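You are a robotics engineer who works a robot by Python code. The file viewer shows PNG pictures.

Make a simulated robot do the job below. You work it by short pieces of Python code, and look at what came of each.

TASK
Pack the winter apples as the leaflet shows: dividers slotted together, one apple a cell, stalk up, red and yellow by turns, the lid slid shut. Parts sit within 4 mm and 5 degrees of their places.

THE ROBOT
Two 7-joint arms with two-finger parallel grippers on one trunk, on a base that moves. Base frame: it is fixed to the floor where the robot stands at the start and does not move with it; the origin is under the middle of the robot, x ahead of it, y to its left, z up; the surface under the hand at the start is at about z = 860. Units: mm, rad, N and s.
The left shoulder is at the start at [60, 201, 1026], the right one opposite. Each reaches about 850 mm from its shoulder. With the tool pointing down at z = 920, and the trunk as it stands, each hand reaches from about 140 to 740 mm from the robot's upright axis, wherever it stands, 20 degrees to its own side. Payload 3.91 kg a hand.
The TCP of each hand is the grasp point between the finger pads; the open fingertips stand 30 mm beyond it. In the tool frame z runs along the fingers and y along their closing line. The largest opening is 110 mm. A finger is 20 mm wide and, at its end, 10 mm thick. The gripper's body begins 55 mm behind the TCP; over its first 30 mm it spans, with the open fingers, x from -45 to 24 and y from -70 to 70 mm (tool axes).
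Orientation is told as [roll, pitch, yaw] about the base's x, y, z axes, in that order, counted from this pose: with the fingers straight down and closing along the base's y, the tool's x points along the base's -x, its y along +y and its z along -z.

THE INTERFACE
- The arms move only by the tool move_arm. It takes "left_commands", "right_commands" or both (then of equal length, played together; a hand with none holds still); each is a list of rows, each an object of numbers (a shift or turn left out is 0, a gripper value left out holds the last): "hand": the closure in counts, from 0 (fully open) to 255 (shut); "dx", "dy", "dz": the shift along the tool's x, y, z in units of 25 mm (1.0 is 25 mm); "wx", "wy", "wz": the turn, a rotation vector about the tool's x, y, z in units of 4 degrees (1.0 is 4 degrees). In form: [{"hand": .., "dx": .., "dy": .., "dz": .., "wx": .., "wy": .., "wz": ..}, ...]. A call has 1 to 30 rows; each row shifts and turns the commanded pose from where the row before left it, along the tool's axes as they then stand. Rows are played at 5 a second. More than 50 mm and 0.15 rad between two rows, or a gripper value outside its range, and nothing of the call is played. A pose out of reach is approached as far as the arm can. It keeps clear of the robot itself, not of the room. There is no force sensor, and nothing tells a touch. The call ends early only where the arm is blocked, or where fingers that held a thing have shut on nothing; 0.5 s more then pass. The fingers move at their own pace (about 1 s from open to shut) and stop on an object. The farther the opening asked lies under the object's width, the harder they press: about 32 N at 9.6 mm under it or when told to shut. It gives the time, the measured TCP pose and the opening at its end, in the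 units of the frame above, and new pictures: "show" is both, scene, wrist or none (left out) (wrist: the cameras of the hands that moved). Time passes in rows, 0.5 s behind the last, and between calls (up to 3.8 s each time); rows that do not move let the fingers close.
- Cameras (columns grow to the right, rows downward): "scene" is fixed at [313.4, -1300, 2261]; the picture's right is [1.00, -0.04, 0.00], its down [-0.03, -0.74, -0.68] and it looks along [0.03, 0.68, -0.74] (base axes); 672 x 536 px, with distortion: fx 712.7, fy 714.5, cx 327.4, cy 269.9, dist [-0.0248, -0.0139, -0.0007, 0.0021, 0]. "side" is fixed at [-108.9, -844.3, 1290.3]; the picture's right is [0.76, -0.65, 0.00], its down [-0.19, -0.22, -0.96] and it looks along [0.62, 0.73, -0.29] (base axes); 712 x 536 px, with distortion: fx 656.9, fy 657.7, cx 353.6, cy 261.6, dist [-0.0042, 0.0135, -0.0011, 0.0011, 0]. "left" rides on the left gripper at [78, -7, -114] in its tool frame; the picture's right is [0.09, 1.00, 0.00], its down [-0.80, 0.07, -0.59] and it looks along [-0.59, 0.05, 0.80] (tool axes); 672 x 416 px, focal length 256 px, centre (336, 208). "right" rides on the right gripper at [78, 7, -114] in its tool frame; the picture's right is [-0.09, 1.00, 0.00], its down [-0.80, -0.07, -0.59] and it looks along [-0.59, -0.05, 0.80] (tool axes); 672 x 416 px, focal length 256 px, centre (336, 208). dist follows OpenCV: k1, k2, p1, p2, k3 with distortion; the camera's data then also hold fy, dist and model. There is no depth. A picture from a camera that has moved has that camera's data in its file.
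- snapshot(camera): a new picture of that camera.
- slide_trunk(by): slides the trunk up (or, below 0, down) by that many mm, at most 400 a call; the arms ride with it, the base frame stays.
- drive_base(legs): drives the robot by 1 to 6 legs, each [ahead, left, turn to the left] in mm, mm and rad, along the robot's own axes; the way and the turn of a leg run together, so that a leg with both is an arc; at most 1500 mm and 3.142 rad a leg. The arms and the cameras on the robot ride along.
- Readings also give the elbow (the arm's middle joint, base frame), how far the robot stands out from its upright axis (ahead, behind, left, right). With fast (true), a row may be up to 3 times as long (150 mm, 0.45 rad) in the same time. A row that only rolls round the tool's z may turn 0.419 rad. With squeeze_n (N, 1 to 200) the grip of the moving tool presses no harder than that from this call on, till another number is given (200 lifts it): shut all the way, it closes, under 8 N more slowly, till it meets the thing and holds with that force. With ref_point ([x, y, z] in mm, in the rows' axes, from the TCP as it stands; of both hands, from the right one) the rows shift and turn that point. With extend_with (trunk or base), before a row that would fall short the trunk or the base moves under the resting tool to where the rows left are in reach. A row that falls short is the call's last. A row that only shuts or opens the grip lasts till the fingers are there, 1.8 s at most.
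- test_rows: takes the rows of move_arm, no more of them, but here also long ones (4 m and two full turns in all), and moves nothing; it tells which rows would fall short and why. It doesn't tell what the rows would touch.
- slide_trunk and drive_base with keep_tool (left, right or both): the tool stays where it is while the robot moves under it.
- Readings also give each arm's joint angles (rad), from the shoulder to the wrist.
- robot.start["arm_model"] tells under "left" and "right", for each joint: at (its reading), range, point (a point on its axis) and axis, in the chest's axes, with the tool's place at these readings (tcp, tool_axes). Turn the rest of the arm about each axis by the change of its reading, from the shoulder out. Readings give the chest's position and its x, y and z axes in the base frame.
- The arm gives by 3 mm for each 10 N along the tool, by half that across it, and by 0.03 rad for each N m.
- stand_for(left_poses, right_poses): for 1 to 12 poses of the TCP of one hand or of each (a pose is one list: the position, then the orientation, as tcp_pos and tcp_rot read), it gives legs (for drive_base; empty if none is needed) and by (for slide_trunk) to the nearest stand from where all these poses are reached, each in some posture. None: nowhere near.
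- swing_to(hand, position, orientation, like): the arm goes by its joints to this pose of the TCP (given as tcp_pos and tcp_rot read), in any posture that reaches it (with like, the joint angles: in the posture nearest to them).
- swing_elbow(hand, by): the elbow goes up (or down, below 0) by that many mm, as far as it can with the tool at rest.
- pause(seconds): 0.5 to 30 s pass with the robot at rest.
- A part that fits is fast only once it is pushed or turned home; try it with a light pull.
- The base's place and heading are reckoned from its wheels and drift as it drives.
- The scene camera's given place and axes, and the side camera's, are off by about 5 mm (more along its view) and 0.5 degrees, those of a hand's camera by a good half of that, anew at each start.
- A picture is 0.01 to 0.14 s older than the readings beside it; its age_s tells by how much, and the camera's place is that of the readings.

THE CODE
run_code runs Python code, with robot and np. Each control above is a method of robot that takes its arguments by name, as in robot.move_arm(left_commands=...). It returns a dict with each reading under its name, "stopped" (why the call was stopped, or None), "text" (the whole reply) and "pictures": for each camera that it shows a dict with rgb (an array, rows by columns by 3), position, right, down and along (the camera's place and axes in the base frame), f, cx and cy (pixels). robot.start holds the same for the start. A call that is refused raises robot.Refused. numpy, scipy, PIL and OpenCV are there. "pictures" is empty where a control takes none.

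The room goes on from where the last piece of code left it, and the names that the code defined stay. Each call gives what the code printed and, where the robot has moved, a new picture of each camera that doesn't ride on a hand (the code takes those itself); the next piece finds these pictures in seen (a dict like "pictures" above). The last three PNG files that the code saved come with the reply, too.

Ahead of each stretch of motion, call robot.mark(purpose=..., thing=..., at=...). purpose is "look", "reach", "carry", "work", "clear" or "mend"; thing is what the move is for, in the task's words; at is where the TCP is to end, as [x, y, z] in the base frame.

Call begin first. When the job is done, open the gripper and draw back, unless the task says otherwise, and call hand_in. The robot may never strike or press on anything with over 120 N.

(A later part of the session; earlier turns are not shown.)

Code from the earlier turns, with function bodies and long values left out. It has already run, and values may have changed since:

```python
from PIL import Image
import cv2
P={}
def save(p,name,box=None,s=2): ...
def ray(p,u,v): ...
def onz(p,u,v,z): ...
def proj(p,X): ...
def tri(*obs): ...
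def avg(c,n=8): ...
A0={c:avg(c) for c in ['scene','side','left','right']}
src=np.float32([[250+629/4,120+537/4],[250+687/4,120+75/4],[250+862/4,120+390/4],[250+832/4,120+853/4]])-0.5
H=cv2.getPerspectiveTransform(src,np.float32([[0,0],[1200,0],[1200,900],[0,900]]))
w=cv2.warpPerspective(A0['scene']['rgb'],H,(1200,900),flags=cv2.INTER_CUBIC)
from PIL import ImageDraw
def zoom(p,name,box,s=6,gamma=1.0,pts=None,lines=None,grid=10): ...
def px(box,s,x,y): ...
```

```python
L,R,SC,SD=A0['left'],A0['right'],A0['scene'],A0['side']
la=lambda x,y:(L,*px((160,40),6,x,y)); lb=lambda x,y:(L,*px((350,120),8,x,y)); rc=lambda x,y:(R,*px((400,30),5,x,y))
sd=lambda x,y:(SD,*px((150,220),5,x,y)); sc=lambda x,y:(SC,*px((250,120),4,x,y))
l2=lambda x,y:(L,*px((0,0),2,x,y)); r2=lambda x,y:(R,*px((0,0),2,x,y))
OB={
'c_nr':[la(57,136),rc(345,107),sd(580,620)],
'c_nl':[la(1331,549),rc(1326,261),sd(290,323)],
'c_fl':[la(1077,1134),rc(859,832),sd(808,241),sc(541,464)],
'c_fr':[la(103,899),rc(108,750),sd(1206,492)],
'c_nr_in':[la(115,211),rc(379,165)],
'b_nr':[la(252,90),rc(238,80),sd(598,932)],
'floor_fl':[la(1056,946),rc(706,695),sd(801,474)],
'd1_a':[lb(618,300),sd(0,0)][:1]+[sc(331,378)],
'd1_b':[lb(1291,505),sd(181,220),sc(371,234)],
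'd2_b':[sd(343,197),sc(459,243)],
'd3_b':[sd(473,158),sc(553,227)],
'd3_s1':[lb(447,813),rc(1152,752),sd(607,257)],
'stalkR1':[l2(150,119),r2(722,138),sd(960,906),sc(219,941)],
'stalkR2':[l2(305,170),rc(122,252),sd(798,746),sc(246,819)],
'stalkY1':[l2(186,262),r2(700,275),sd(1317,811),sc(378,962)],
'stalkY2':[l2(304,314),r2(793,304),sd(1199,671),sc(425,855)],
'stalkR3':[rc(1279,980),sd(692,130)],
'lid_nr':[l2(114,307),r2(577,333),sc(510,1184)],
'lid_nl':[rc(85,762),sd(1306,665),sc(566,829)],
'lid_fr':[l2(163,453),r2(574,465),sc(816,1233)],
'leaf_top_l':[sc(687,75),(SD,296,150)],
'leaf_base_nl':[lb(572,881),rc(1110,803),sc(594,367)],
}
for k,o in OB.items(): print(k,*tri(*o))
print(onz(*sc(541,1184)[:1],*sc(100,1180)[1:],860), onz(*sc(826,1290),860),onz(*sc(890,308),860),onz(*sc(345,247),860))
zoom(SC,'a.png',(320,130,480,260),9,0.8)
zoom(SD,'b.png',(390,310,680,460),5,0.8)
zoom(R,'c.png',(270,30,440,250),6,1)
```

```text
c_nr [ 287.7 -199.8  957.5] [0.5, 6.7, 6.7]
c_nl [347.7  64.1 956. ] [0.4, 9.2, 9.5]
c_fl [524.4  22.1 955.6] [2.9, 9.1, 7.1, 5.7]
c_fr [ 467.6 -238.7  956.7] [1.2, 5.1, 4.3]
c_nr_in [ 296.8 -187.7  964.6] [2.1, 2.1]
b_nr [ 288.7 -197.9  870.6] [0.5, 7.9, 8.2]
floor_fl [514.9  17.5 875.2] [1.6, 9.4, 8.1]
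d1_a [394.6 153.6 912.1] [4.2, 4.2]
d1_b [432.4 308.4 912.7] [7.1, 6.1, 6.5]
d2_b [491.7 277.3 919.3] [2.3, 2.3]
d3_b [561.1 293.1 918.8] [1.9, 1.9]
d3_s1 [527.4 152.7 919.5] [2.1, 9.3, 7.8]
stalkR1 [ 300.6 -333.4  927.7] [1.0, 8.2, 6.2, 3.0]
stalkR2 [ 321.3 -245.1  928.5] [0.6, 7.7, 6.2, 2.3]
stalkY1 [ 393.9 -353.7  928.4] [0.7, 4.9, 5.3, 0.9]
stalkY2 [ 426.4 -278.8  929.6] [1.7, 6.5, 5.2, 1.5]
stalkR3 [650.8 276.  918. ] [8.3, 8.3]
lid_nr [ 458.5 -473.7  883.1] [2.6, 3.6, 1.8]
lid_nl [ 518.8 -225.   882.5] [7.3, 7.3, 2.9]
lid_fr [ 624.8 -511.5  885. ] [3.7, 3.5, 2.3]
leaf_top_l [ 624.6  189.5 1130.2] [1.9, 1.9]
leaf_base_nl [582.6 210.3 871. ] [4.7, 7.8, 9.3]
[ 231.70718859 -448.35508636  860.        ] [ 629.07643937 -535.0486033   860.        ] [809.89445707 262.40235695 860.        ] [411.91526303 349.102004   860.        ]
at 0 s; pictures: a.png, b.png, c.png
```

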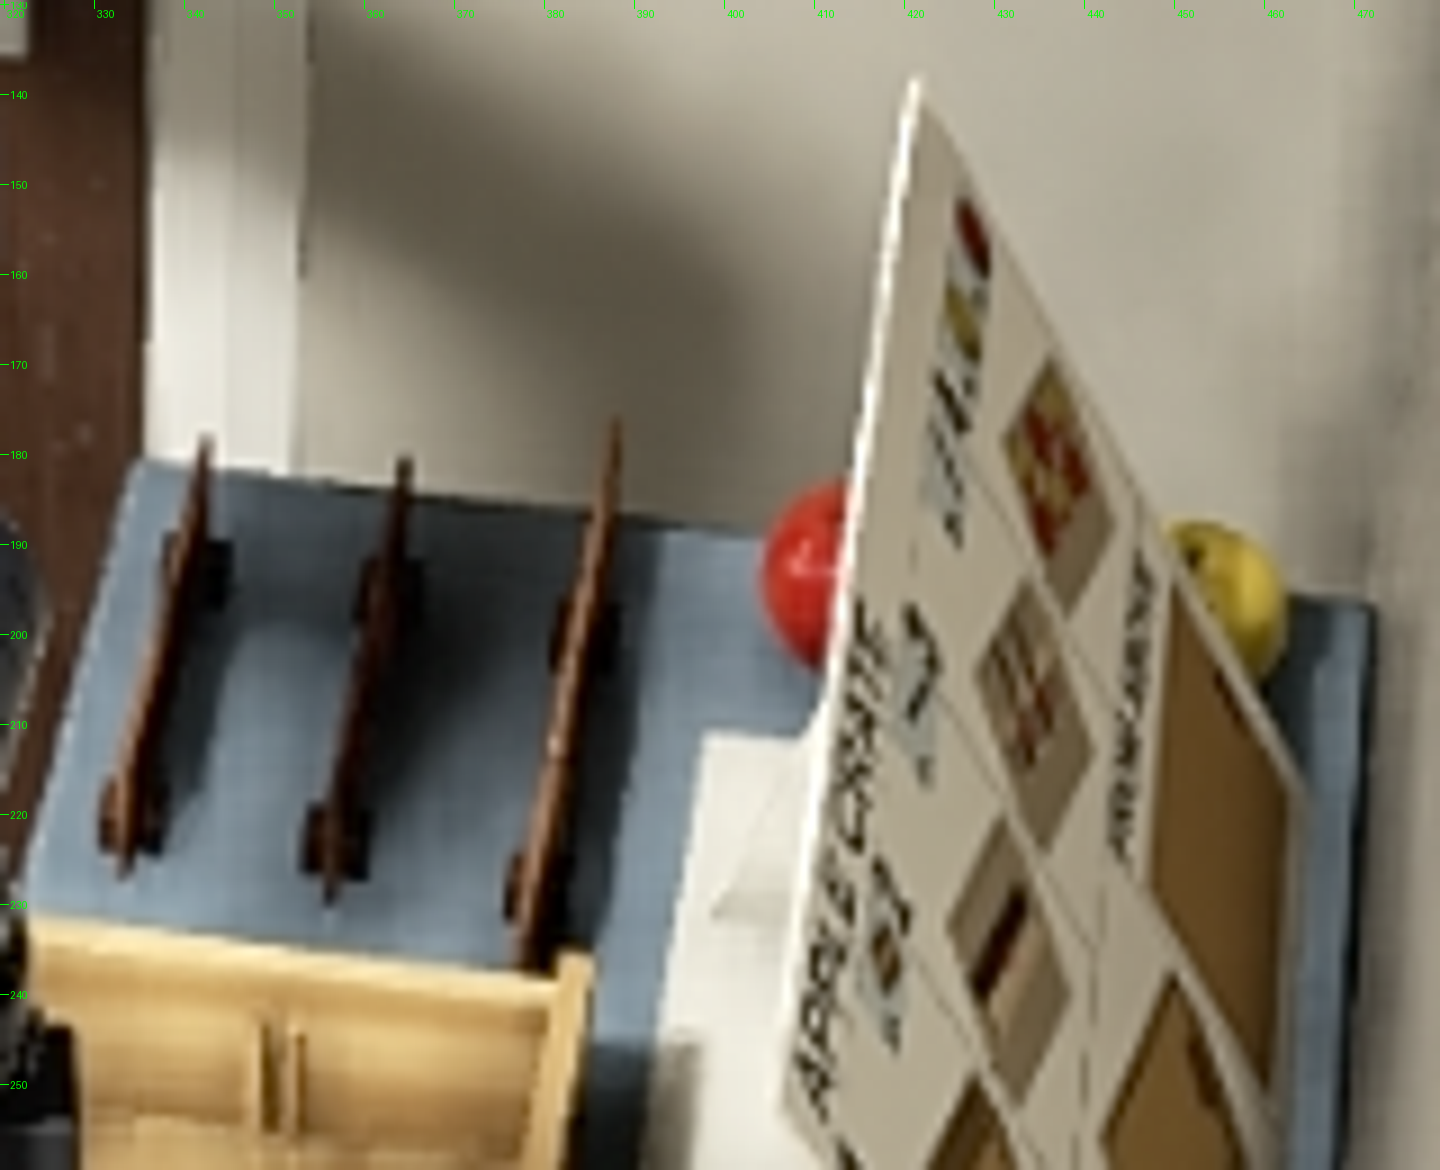

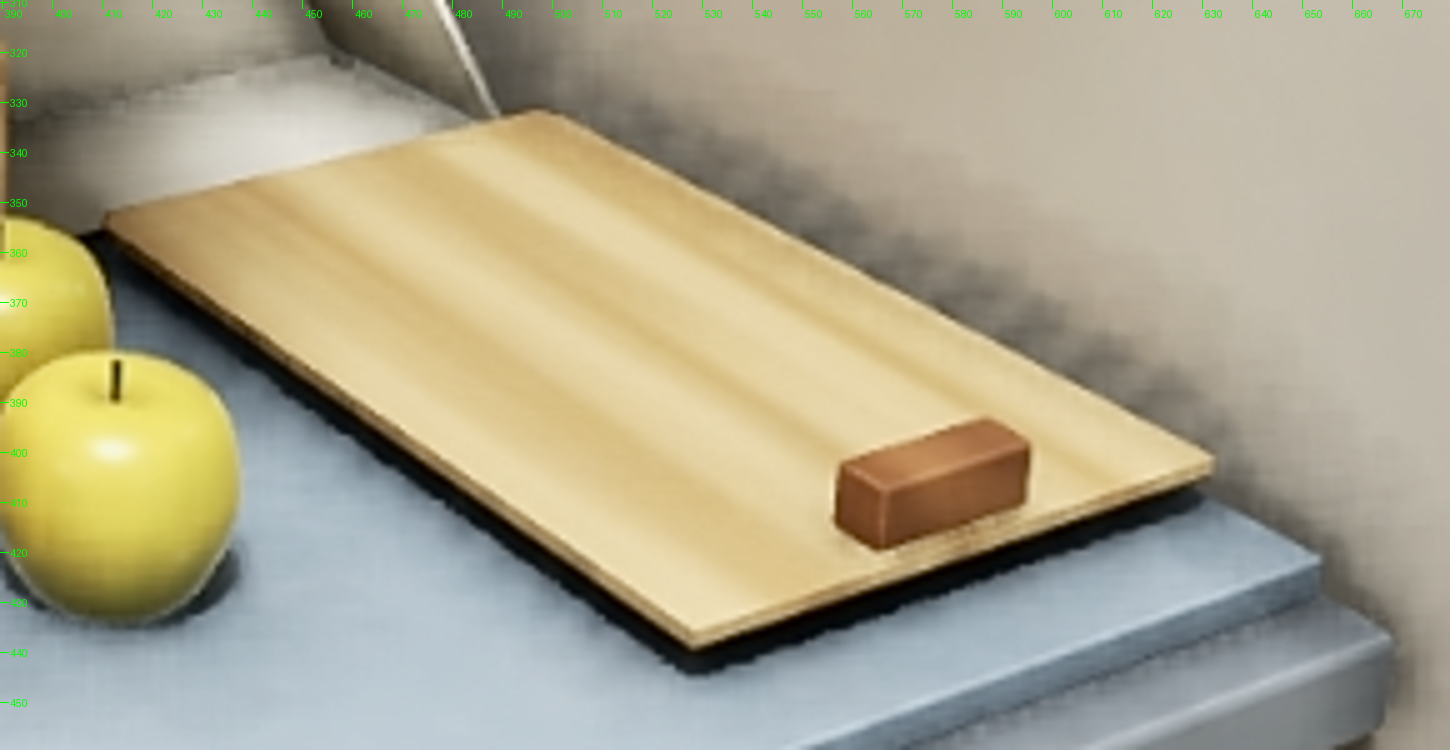

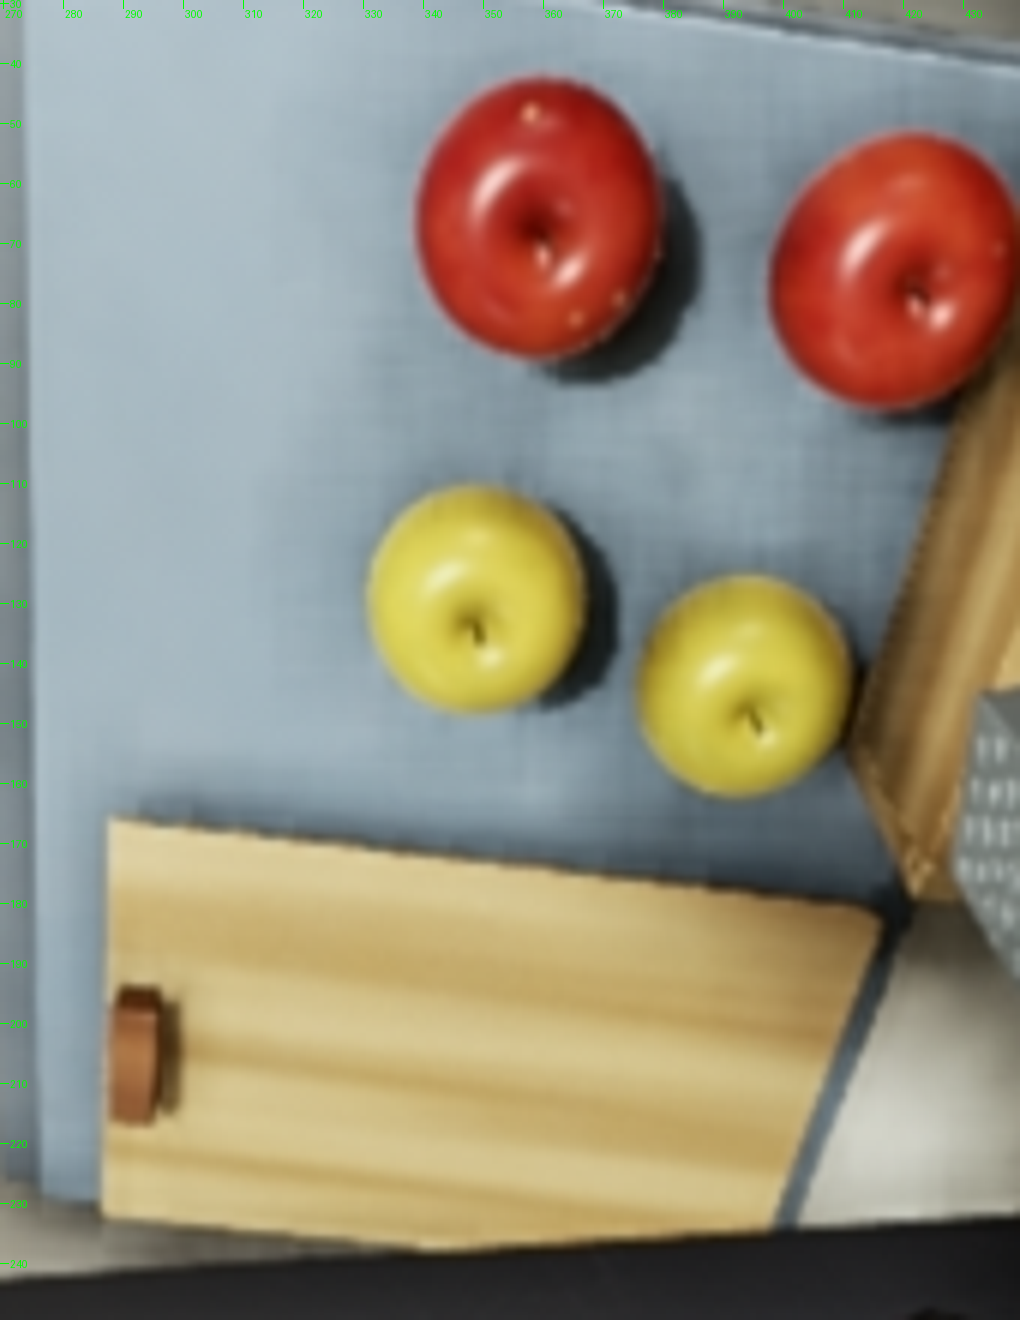

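```python
from scipy.spatial.transform import Rotation as Rot
from scipy.optimize import least_squares
R0=np.diag([-1.,1,-1])
def RT(rot): return Rot.from_euler('xyz',rot).as_matrix()@R0
st=robot.start
for h,p in (('left',L),('right',R)):
    p['tcp']=np.array(st[h+'_tcp_pos']);p['R']=RT(st[h+'_tcp_rot'])
    print(h,p['R'].T@(p['position']-p['tcp']),p['R'].T@p['right'],p['R'].T@p['down'],p['R'].T@p['along'])
    tips=[p['tcp']+p['R']@np.array([x,y,30]) for y in(-55,55) for x in (10,-10)]
    print(proj(p,tips).round(1))
print([o[1:] for o in (la(520,660),la(541,820),lb(685,362),lb(603,570))])
print([o[1:] for o in (r2(485,323),r2(502,372),rc(166,577),rc(144,715))])
for k,p in A0.items(): p['cam']=k
CAMS=['scene','side','left','right']
def corr(p,c):
    B=np.stack([p['right'],p['down'],p['along']],1)
    U,_,Vt=np.linalg.svd(B);B=U@Vt
    q=dict(p);q['position']=p['position']+B@c[:3];B=B@Rot.from_rotvec(c[3:6]).as_matrix()
    q['right'],q['down'],q['along']=B.T;return q
SIG={'scene':[5,5,8]+[.008]*3,'side':[5,5,8]+[.008]*3,'left':[2.5]*3+[.005]*3,'right':[2.5]*3+[.005]*3}
OB['d1_a']=[lb(618,300),(SC,*px((320,130),9,126,780))]
OB.pop('d1_a')
s2=lambda x,y:(SD,*px((390,310),5,x,y)); r3=lambda x,y:(R,*px((270,30),6,x,y))
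OB['lid_nr']=[l2(114,307),r3(108,818),sc(510,1184),s2(694,634)]
OB['lid_fr']=[l2(163,453),r3(102,1215),sc(816,1230),s2(1214,457)]
OB['h_nr']=[s2(884,489),r3(112,1009)];OB['h_fr']=[s2(1030,441),r3(110,1122)];OB['h_fl']=[s2(987,417),r3(155,1126)];OB['h_nl']=[s2(839,463),r3(160,1011)]
def BA(OB,extra=None,verbose=True):
    ks=list(OB);X0=np.array([tri(*OB[k])[0] for k in ks])
    def f(x):
        C={c:x[6*i:6*i+6]*SIG[c] for i,c in enumerate(CAMS)};X=x[24:].reshape(-1,3);res=[x[:24]];cache={}
        for k,Xk in zip(ks,X):
            for p,u,v in OB[k]:
                if id(p) not in cache: cache[id(p)]=corr(p,C[p['cam']])
                res.append((proj(cache[id(p)],Xk)[0]-[u,v])/.4)
        if extra: res.append(extra(C,dict(zip(ks,X))))
        return np.concatenate(res)
    s=least_squares(f,np.r_[np.zeros(24),X0.ravel()],loss='soft_l1',f_scale=2)
    C={c:s.x[6*i:6*i+6]*SIG[c] for i,c in enumerate(CAMS)};X=dict(zip(ks,s.x[24:].reshape(-1,3)))
    if verbose:
        for c in C: print(c,C[c][:3].round(1),np.degrees(C[c][3:]).round(2))
        for k in ks: print(k,X[k].round(1),[round(float(np.linalg.norm(proj(corr(p,C[p['cam']]),X[k])[0]-[u,v])),1) for p,u,v in OB[k]])
    return C,X
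def ex(C,X):
    z=[X[k][2] for k in('c_nr','c_nl','c_fl','c_fr')];z2=[X[k][2] for k in('lid_nr','lid_nl','lid_fr')]
    return np.r_[(z-np.mean(z))/.3,(z2-np.mean(z2))/.5,(X['c_nr']-X['b_nr'])[:2]/.5]
C,X=BA(OB,ex)
```

```text
left [  78.2085609    -8.52179571 -113.6       ] [ 8.67038563e-02  9.96187202e-01 -9.00000000e-04] [-0.8020696   0.06919797 -0.5932    ] [-0.5909525   0.05220907  0.805     ]
[[248.7 151.8]
 [252.3 180.7]
 [428.  166.1]
 [419.  193. ]]
right [  80.22081988    7.44692144 -113.50516913] [-0.08840371  0.99608749  0.00170377] [-0.8003767  -0.06990852 -0.59534168] [-0.59295661 -0.05411478  0.80340082]
[[247.  168.3]
 [255.8 194.8]
 [425.2 154. ]
 [421.6 182.5]]
[(246.16666666666669, 149.5), (249.66666666666669, 176.16666666666666), (435.125, 164.75), (424.875, 190.75)]
[(242.0, 161.0), (250.5, 185.5), (432.7, 144.9), (428.3, 172.5)]
scene [-0.7  1.5 -3.1] [ 0.33 -0.14  0.03]
side [-5.9 -3.3 -6.2] [ 0.17 -0.27  0.35]
left [-1.5 -0.6 -0.3] [ 0.37 -0.04 -0.2 ]
right [1.6 0.9 1.7] [-0.15 -0.3  -0.17]
c_nr [ 284.4 -198.4  963.4] [0.3, 1.5, 0.7]
c_nl [341.9  60.1 963.3] [0.2, 0.2, 0.2]
c_fl [517.   20.5 963.4] [0.1, 0.0, 0.2, 0.2]
c_fr [ 461.2 -237.4  963.3] [0.3, 0.9, 0.5]
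c_nr_in [ 296.9 -190.1  965.2] [0.2, 0.2]
b_nr [ 284.6 -197.9  877.2] [0.1, 0.8, 0.2]
floor_fl [505.9  13.6 883.9] [0.3, 0.6, 0.4]
d1_b [421.8 302.2 926. ] [0.2, 0.1, 0.1]
d2_b [485.4 288.7 926.1] [0.0, 0.1]
d3_b [555.  304.6 925.6] [0.1, 0.1]
d3_s1 [516.8 145.1 928.5] [0.3, 0.1, 0.3]
stalkR1 [ 296.5 -330.6  934.7] [0.1, 0.9, 0.4, 0.8]
stalkR2 [ 317.1 -243.2  935.8] [0.3, 0.3, 0.3, 0.3]
stalkY1 [ 389.5 -350.8  935. ] [0.7, 0.8, 0.2, 0.5]
stalkY2 [ 421.1 -276.7  936.6] [0.4, 0.2, 0.5, 0.5]
stalkR3 [625.6 246.1 936.8] [0.2, 0.2]
lid_nr [ 454.2 -470.9  891.4] [0.3, 0.3, 0.4, 0.1]
lid_nl [ 512.1 -224.6  891.8] [0.7, 0.7, 0.2]
lid_fr [ 619.1 -507.4  891.9] [0.4, 0.2, 0.2, 0.3]
leaf_top_l [ 619.2  198.  1137.8] [0.0, 0.0]
leaf_base_nl [577.5 206.6 876.7] [0.1, 0.2, 0.2]
h_nr [ 514.2 -479.4  909.7] [0.0, 0.0]
h_fr [ 560.8 -489.4  909.8] [0.1, 0.2]
h_fl [ 565.8 -474.9  908.4] [0.1, 0.1]
h_nl [ 518.1 -464.6  908.7] [0.3, 0.5]
at 0 s; pictures: none, as the robot has not moved
```

```python
th=np.radians(12.55)
E=np.array([[np.cos(th),-np.sin(th),0],[np.sin(th),np.cos(th),0],[0,0,1]])  # rows e1,e2,z
T=lambda p:(E@np.array(p,float)); W=lambda a,b,z:E.T@np.array([a,b,z],float)
for k in X: print(k,T(X[k]).round(1))
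cc=lambda p:corr(p,C[p['cam']])
def oz(o,z): return T(onz(cc(o[0]),o[1],o[2],z)).round(1)
print('baseboard',oz(l2(868,190),0),oz(l2(1340,535),0))
print('mat',oz(lb(1400,330),877),oz(sc(890,308),877),oz(sc(826,1290),877),oz(sc(100,1180),877))
def tr(*os): 
    x,e=tri(*[(cc(o[0]),o[1],o[2]) for o in os]);return T(x).round(1),e
print('leaf top r',oz(sc(629,537),1138),'bottom',oz(sc(832,853),880),oz(sc(862,390),880))
print('intercom',tr((SC,487,170),(SD,478,33)),tr((SC,489,150),(SD,450,35)))
print('Y3',oz((SC,452.5,191),930))
zoom(SD,'a.png',(260,0,460,200),6,0.7)
zoom(SD,'b.png',(90,0,250,190),6,0.7)
zoom(SC,'c.png',(230,70,350,330),5,0.7)
```

```text
c_nr [ 320.8 -131.9  963.4]
c_nl [320.7 132.9 963.3]
c_fl [500.2 132.4 963.4]
c_fr [ 501.8 -131.6  963.3]
c_nr_in [ 331.1 -121.   965.2]
b_nr [ 320.8 -131.3  877.2]
floor_fl [490.8 123.2 883.9]
d1_b [346.  386.6 926. ]
d2_b [411.  387.2 926.1]
d3_b [475.6 417.9 925.6]
d3_s1 [472.9 253.9 928.5]
stalkR1 [ 361.3 -258.3  934.7]
stalkR2 [ 362.4 -168.4  935.8]
stalkY1 [ 456.4 -257.8  935. ]
stalkY2 [ 471.2 -178.6  936.6]
stalkR3 [557.1 376.1 936.8]
lid_nr [ 545.7 -361.   891.4]
lid_nl [ 548.7 -107.9  891.8]
lid_fr [ 714.5 -360.7  891.9]
leaf_top_l [ 561.4  327.8 1137.8]
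leaf_base_nl [518.8 327.1 876.7]
h_nr [ 606.1 -356.2  909.7]
h_fr [ 653.7 -355.9  909.8]
h_fl [ 655.5 -340.6  908.4]
h_nl [ 606.7 -340.9  908.7]
baseboard [351.9 563.8   0. ] [ 884.1 2881.5    0. ]
mat [316.2 424.1 877. ] [726.1 427.5 877. ] [ 723.5 -388.2  877. ] [ 320.  -389.7  877. ]
leaf top r [ 566.1  -96.2 1138. ] bottom [710.5 -89.1 880. ] [709.6 331.9 880. ]
intercom (array([ 707.6,  -27.9, 1337.4]), [0.5, 0.5]) (array([ 709.3,   42.2, 1336.6]), [1.0, 1.0])
Y3 [665.3 379.3 930. ]
at 0 s; pictures: a.png, b.png, c.png
```

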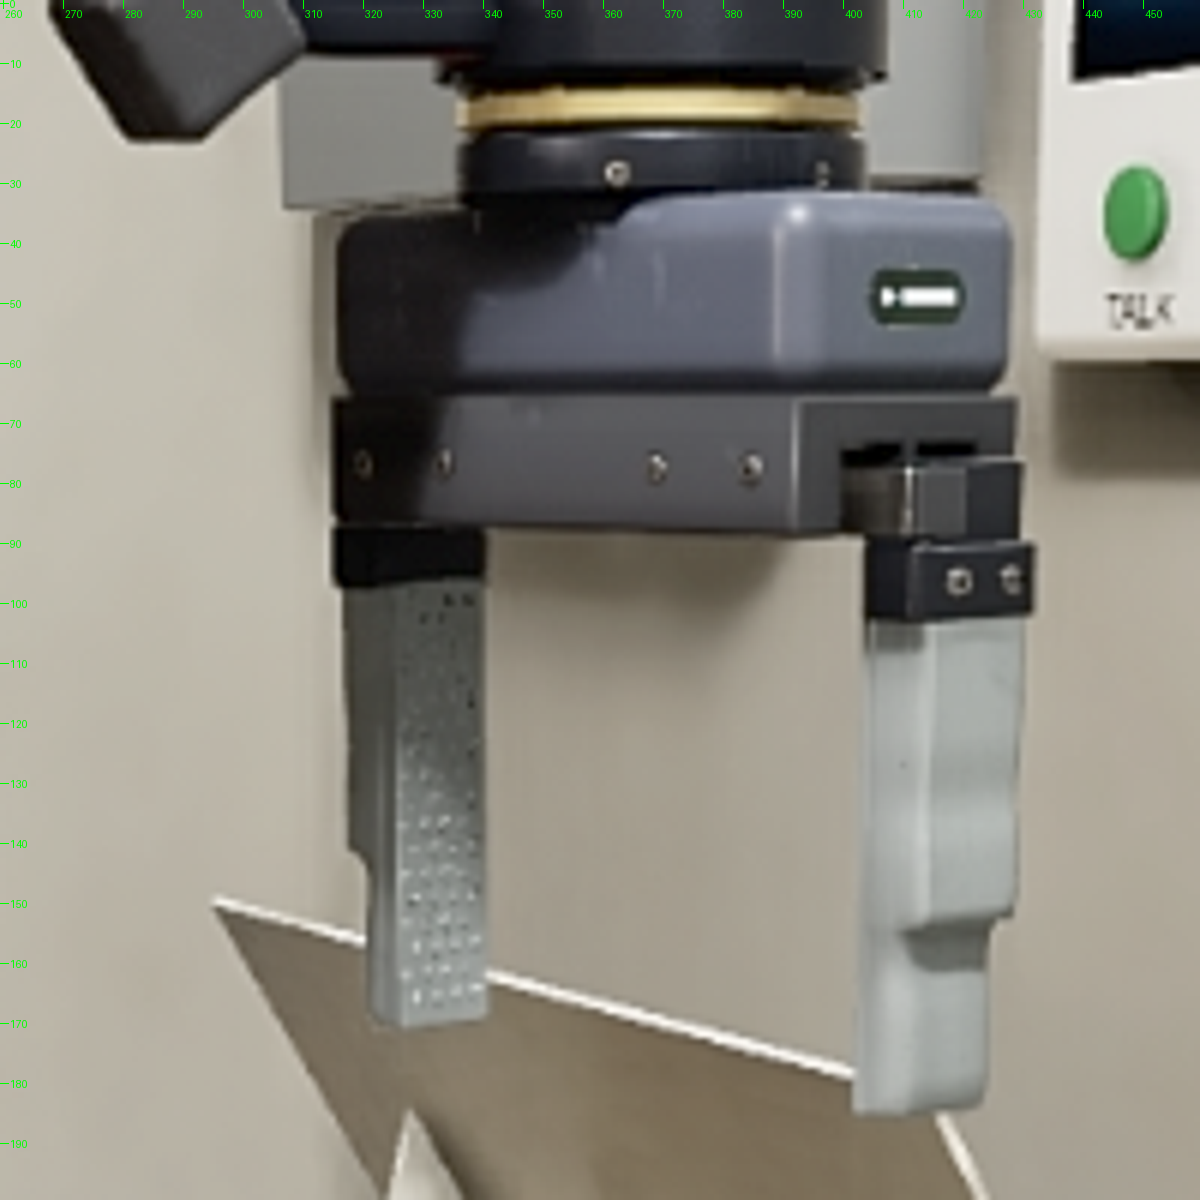

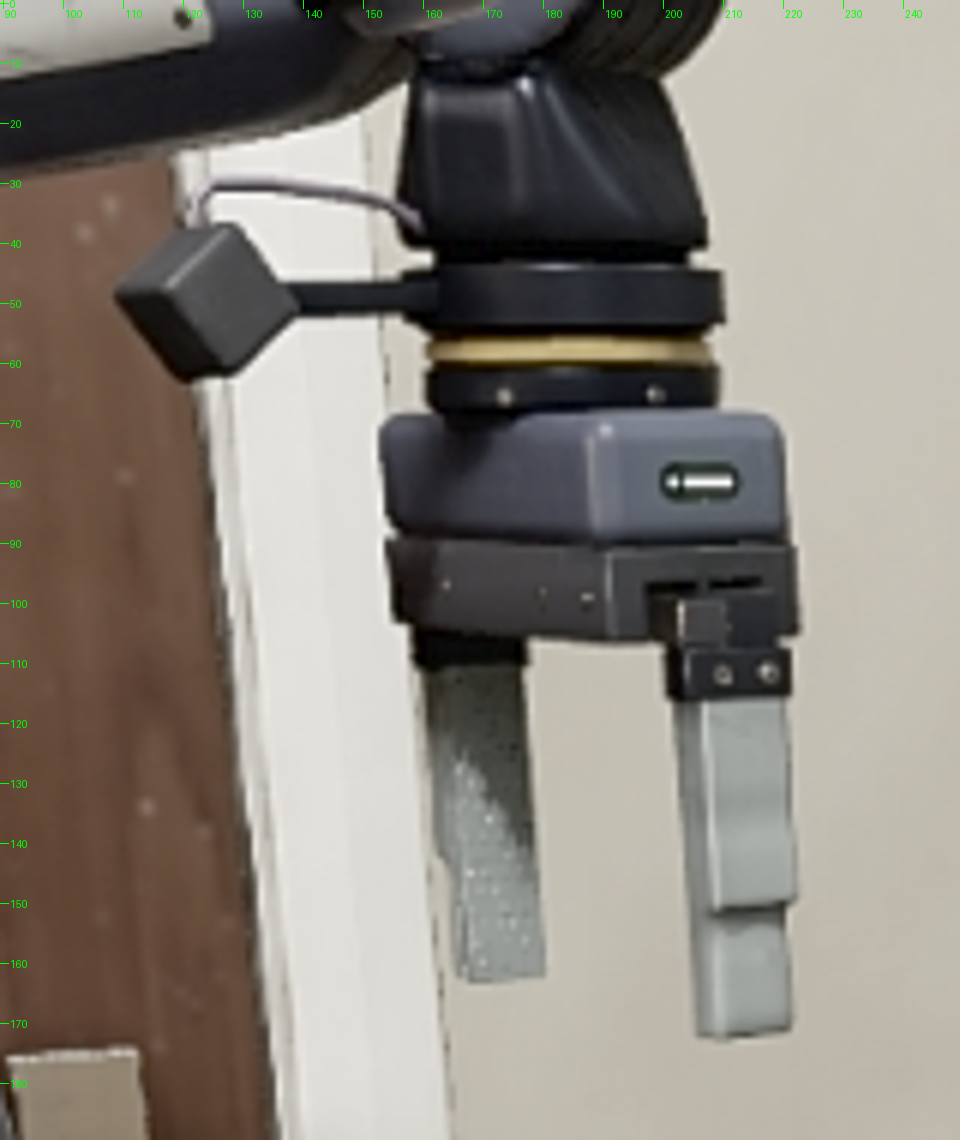

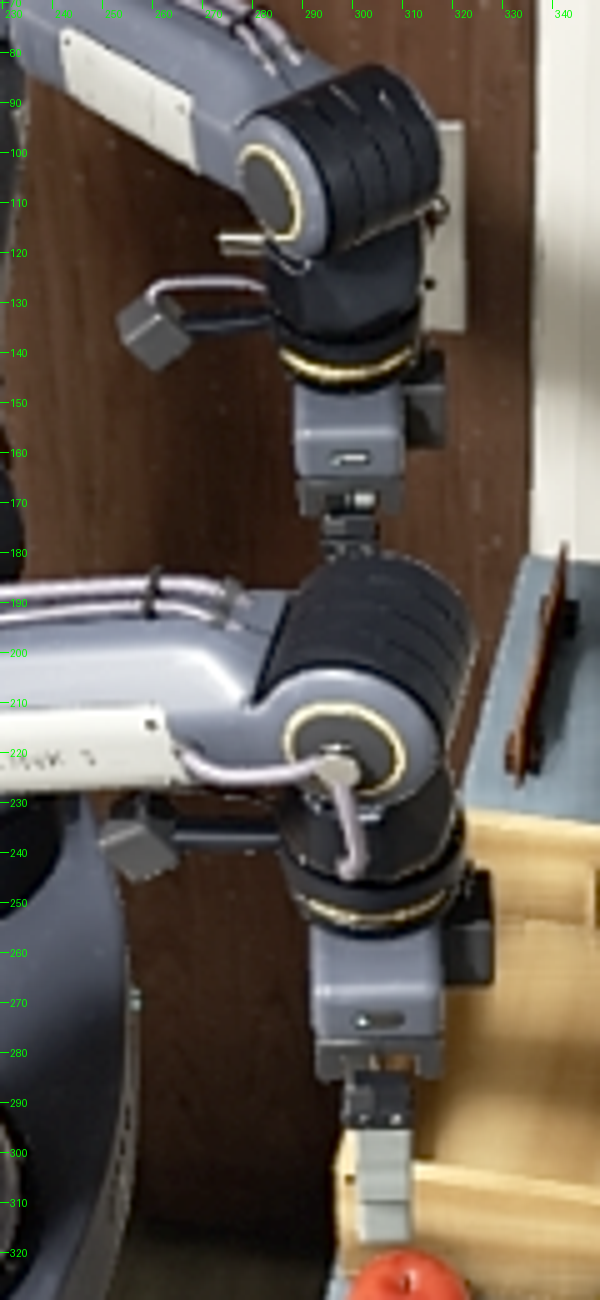

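```python
r=robot.snapshot(camera='left');print(r.keys(),r['text'])
print('cabinet',tr((SC,463,108),(SD,307,34)), tr((SC,493,114),(SD,422,30)))
print(robot.start['pictures'].keys())
def RY(yaw_deg,tiltv=(0,0,0)):
    # yaw in table frame; tiltv: rotation vector (deg) in table axes applied after
    return E.T@Rot.from_rotvec(np.radians(tiltv)).as_matrix()@Rot.from_euler('z',yaw_deg,degrees=True).as_matrix()@R0
cmd={h:[np.array(st[h+'_tcp_pos'],float),RT([0,0,0])] for h in('left','right')}
def cnt(o): return float(np.clip(round((110-o)/110*255),0,255))
def plan(h,wps,v=45,w=0.14,blend=25,ease=True,n=None,start=None):
    """wps: list of (pos,R). Returns poses sampled on a corner-rounded path."""
    p0,Rr=start or cmd[h];ps=[p0];Rs=[Rr];cost=[0]
    for p,Rn in wps:
        pa,Ra=ps[-1],Rs[-1];rv=Rot.from_matrix(Ra.T@Rn).as_rotvec()
        c=max(np.linalg.norm(p-pa)/v,np.linalg.norm(rv)/w,1e-3);m=max(2,int(c*v))
        for t in np.linspace(0,1,m+1)[1:]:
            ps.append(pa+(p-pa)*t);Rs.append(Ra@Rot.from_rotvec(rv*t).as_matrix());cost.append(cost[-1]+c/m)
    ps=np.array(ps);N=len(ps)
    if blend and len(wps)>1:
        q=ps.copy()
        for i in range(N):
            k=min(int(blend),i,N-1-i);q[i]=ps[i-k:i+k+1].mean(0)
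        ps=q
    tot=cost[-1]
    for m in range(n or 1,200):
        sp=np.ones(m)
        if ease:
            i=np.arange(m);sp=np.minimum(1,np.minimum((i+1)/2.5,(m-i)/3.))
        if sp.sum()>=tot: break
    s=np.cumsum(sp)/sp.sum()*tot;out=[]
    for x in np.interp(s,cost,np.arange(N)):
        i=min(int(x),N-2);t=x-i
        out.append((ps[i]*(1-t)+ps[i+1]*t,Rs[i]@Rot.from_rotvec(Rot.from_matrix(Rs[i].T@Rs[i+1]).as_rotvec()*t).as_matrix()))
    return out
def torows(h,poses,op=None,start=None):
    p,Rr=start or cmd[h];rows=[]
    for i,(q,Rn) in enumerate(poses):
        d=Rr.T@(q-p)/25;w=np.degrees(Rot.from_matrix(Rr.T@Rn).as_rotvec())/4
        row=dict(zip(('dx','dy','dz','wx','wy','wz'),[round(float(x),5) for x in (*d,*w)]))
        if isinstance(op,dict):
            if i in op: row['hand']=cnt(op[i])
        elif op is not None and i==0: row['hand']=cnt(op)
        rows.append(row);p,Rr=q,Rn
    return rows
def ori(Rm): return Rot.from_matrix(E@Rm@R0).as_euler('zxy',degrees=True).round(2)  # yaw, tilt about a, tilt about b
LOG=[]
def report(r,hs):
    global last;last=r
    print('t',r['clock'],'stopped',r['stopped'],'trunk',r['trunk travel left (down, up)'],'base',r['robot x, y, heading'])
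    for h in hs:
        p=np.array(r[h+'_tcp_pos']);Rm=RT(r[h+'_tcp_rot']);LOG.append((h,cmd[h][0].copy(),cmd[h][1].copy(),p,Rm,r))
        print(h,'cmd',T(cmd[h][0]).round(1),ori(cmd[h][1]),'read',T(p).round(1),ori(Rm),'open',r[h+'_opening'],'q',r[h+'_joint angles'],'elbow',T(r[h+'_elbow']).round())
def run(h,poses,op=None,**kw):
    r=robot.move_arm(**{h+'_commands':torows(h,poses,op)},**kw)
    cmd[h]=[poses[-1][0].copy(),poses[-1][1].copy()];report(r,[h])
    if r['stopped']: print(r['text'])
    return r
def test(h,wps):
    r=robot.test_rows(**{h+'_commands':torows(h,wps)});print(r['text'])
test('left',[(W(410,130,1100),RY(-90)),(W(475,296,1010),RY(-90)),(W(475,296,930),RY(-90)),(W(475,296,1040),RY(-90)),(W(411,0,1040),RY(-90)),(W(411,0,935),RY(-90))])
test('left',[(W(410,130,1100),RY(-90)),(W(346,306,1010),RY(-90)),(W(346,306,930),RY(-90)),(W(346,306,1040),RY(-90)),(W(411,-41,1040),RY(0)),(W(411,-41,935),RY(0)),(W(411,-41,1040),RY(0)),(W(480,380,1040),RY(0)),(W(665,380,1000),RY(0)),(W(665,380,930),RY(0))])
print(T(cmd['right'][0]),T(cmd['left'][0]))
```

```text
dict_keys(['stopped', 'text', 'taken', 'pictures']) taken
cabinet (array([ 609.5,  258.7, 1322.9]), [50.9, 50.9]) (array([ 717.2,  143.8, 1352.2]), [5.5, 5.5])
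dict_keys(['scene', 'right', 'left', 'side'])
every row is in reach
left hand would fall short: row 9, 10 (row 9: joint 4 at its end (1 is at the shoulder); short by 52.0 mm and 0.0 rad; no clear posture reaches the last pose from here; it does with the base 100.0 mm ahead and 0.0 to the left; it does with the tool turned by [0.279, -0.436, 0.0] rad about the base axes; with extend_with the robot looks for a place from which the rows are in reach)
[ 387.19720136 -287.84283431 1216.9       ] [ 301.40003716   67.19722909 1186.4       ]
at 0 s; pictures: scene, side
```

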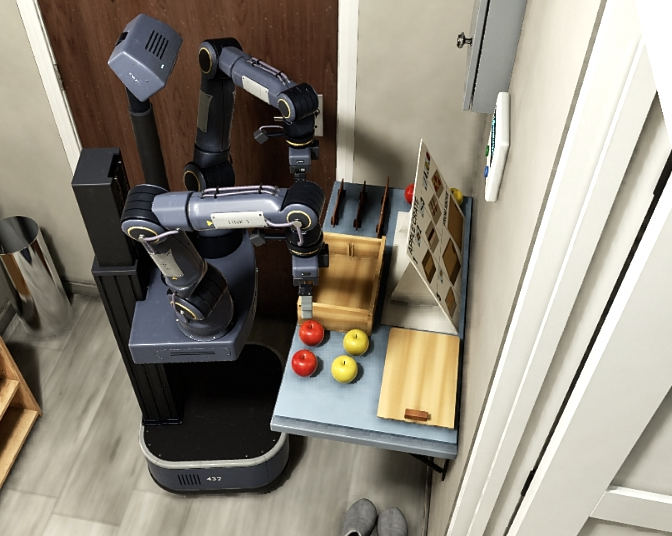

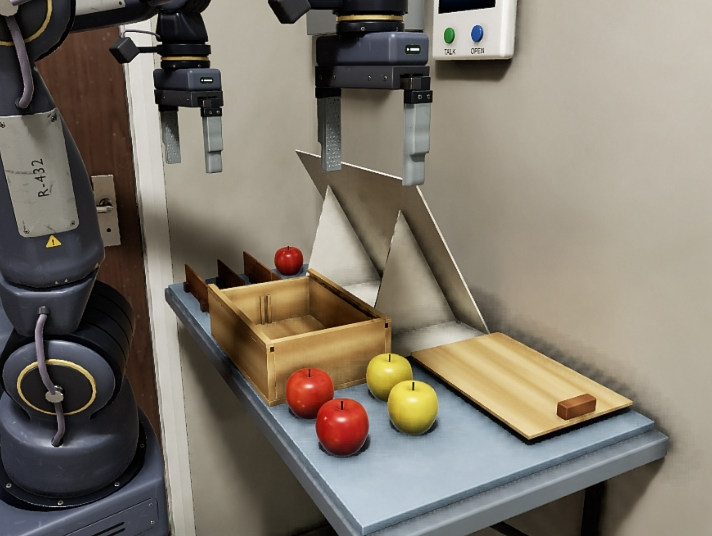

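```python
for h in('left','right'):
    p=st['pictures'][h];Rm=RT(st[h+'_tcp_rot']);print(Rm.T@(p['position']-st[h+'_tcp_pos']),p['position'])
V={}
def view(name,c,n=6):
    p=avg(c,n);p['cam']=c
    if c in cmd: p['cmd']=(cmd[c][0].copy(),cmd[c][1].copy());p['read']=last
    V[name]=p;return p
robot.mark(purpose='reach',thing='long divider',at=W(475,296,930).tolist())
r=run('left',plan('left',[(W(405,140,1095),RY(-90))]),op=30,show='wrist')
p=view('L1','left');print(p['position'],r['pictures']['left']['position'],p['along'],r['pictures']['left']['along'])
save(p,'a.png')
```

```text
[  78.2085609    -8.52179571 -113.6       ] [ 230.6   -8.5 1300. ]
[  80.22081988    7.44692144 -113.50516913] [ 235.3 -357.8 1330.5]
t 3.9 stopped None trunk [-470.0, 120.0] base [-1.7, 2.7, -0.003]
left cmd [ 405.  140. 1095.] [-90.   0.   0.] read [ 404.2  140.1 1096.9] [-9.018e+01  2.300e-01 -6.000e-02] open 30.3 q [-0.367, 0.435, 0.297, 1.482, -0.405, 1.471, -1.056] elbow [ 133.  292. 1329.]
[ 436.5  126.2 1209.5] [ 436.5  126.2 1209.5] [-0.0751 -0.5885 -0.805 ] [-0.0751 -0.5885 -0.805 ]
at 4 s; pictures: scene, side, a.png
```

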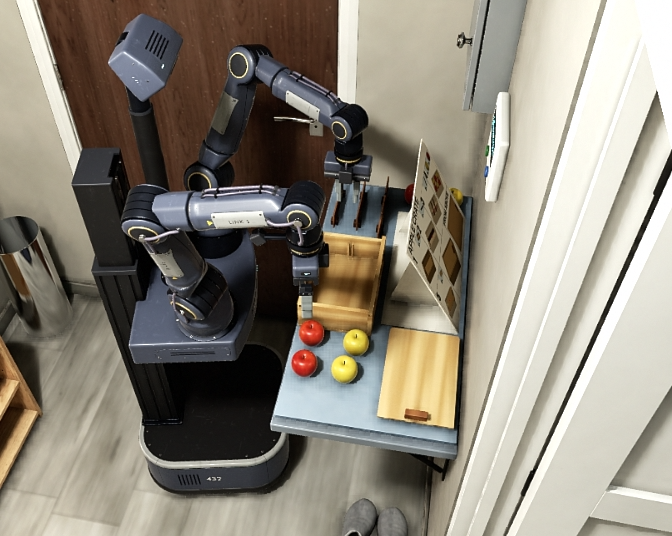

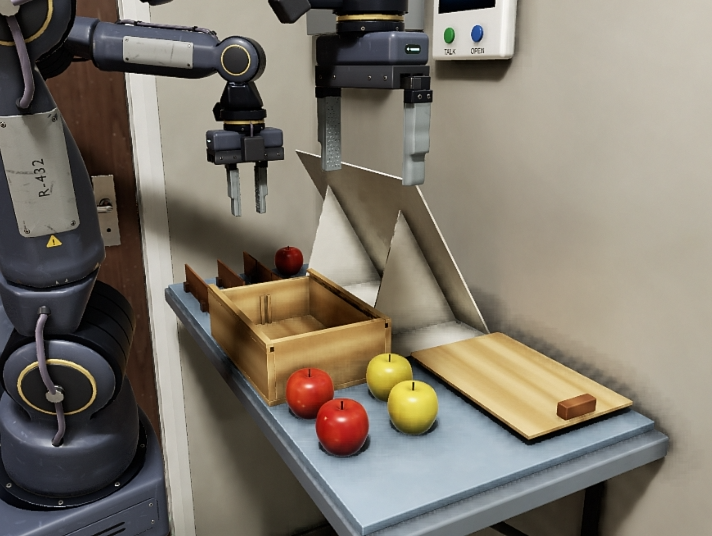

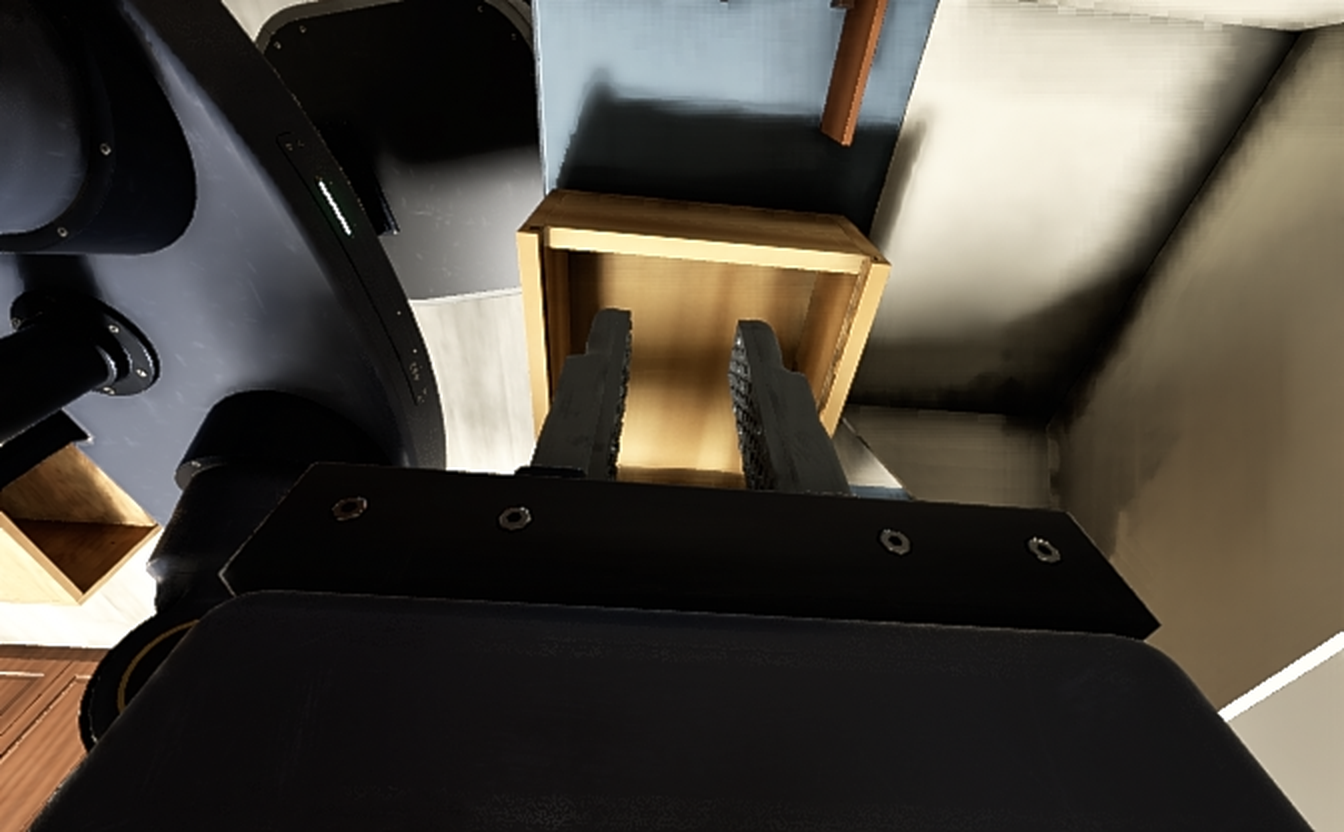

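```python
def rel(p):
    c,Rm=p['cmd'];print('cam in cmd',(Rm.T@(p['position']-c)).round(1),(Rm.T@p['right']).round(4),(Rm.T@p['along']).round(4))
L['cmd']=(np.array(st['left_tcp_pos']),RT([0,0,0]));R['cmd']=(np.array(st['right_tcp_pos']),RT([0,0,0]))
rel(L);rel(V['L1'])
view('S1','side');view('C1','scene')
r=run('left',plan('left',[(W(472,297,1000),RY(-90))]))
p=view('L2','left');rel(p);view('S2','side');view('C2','scene');view('R2','right')
zoom(p,'a.png',(110,0,480,250),4,0.7)
zoom(V['L1'],'b.png',(245,0,465,250),6,0.7)
```

```text
cam in cmd [  78.2   -8.6 -113.6] [ 8.770e-02  9.961e-01 -9.000e-04] [-0.5909  0.0528  0.805 ]
cam in cmd [  78.    -6.4 -114.5] [ 0.0857  0.9963 -0.0047] [-0.5908  0.0546  0.805 ]
t 5.8 stopped None trunk [-470.0, 120.0] base [-1.7, 2.7, -0.003]
left cmd [ 472.  297. 1000.] [-90.   0.   0.] read [ 470.4  297.3 1000.7] [-90.18   0.11  -0.  ] open 30.3 q [-0.035, 0.567, 0.187, 1.407, -0.464, 1.279, -1.436] elbow [ 172.  338. 1294.]
cam in cmd [  78.8   -8.5 -115.5] [ 0.0865  0.9962 -0.0023] [-0.5919  0.0533  0.8043]
at 6 s; pictures: scene, side, a.png, b.png
```

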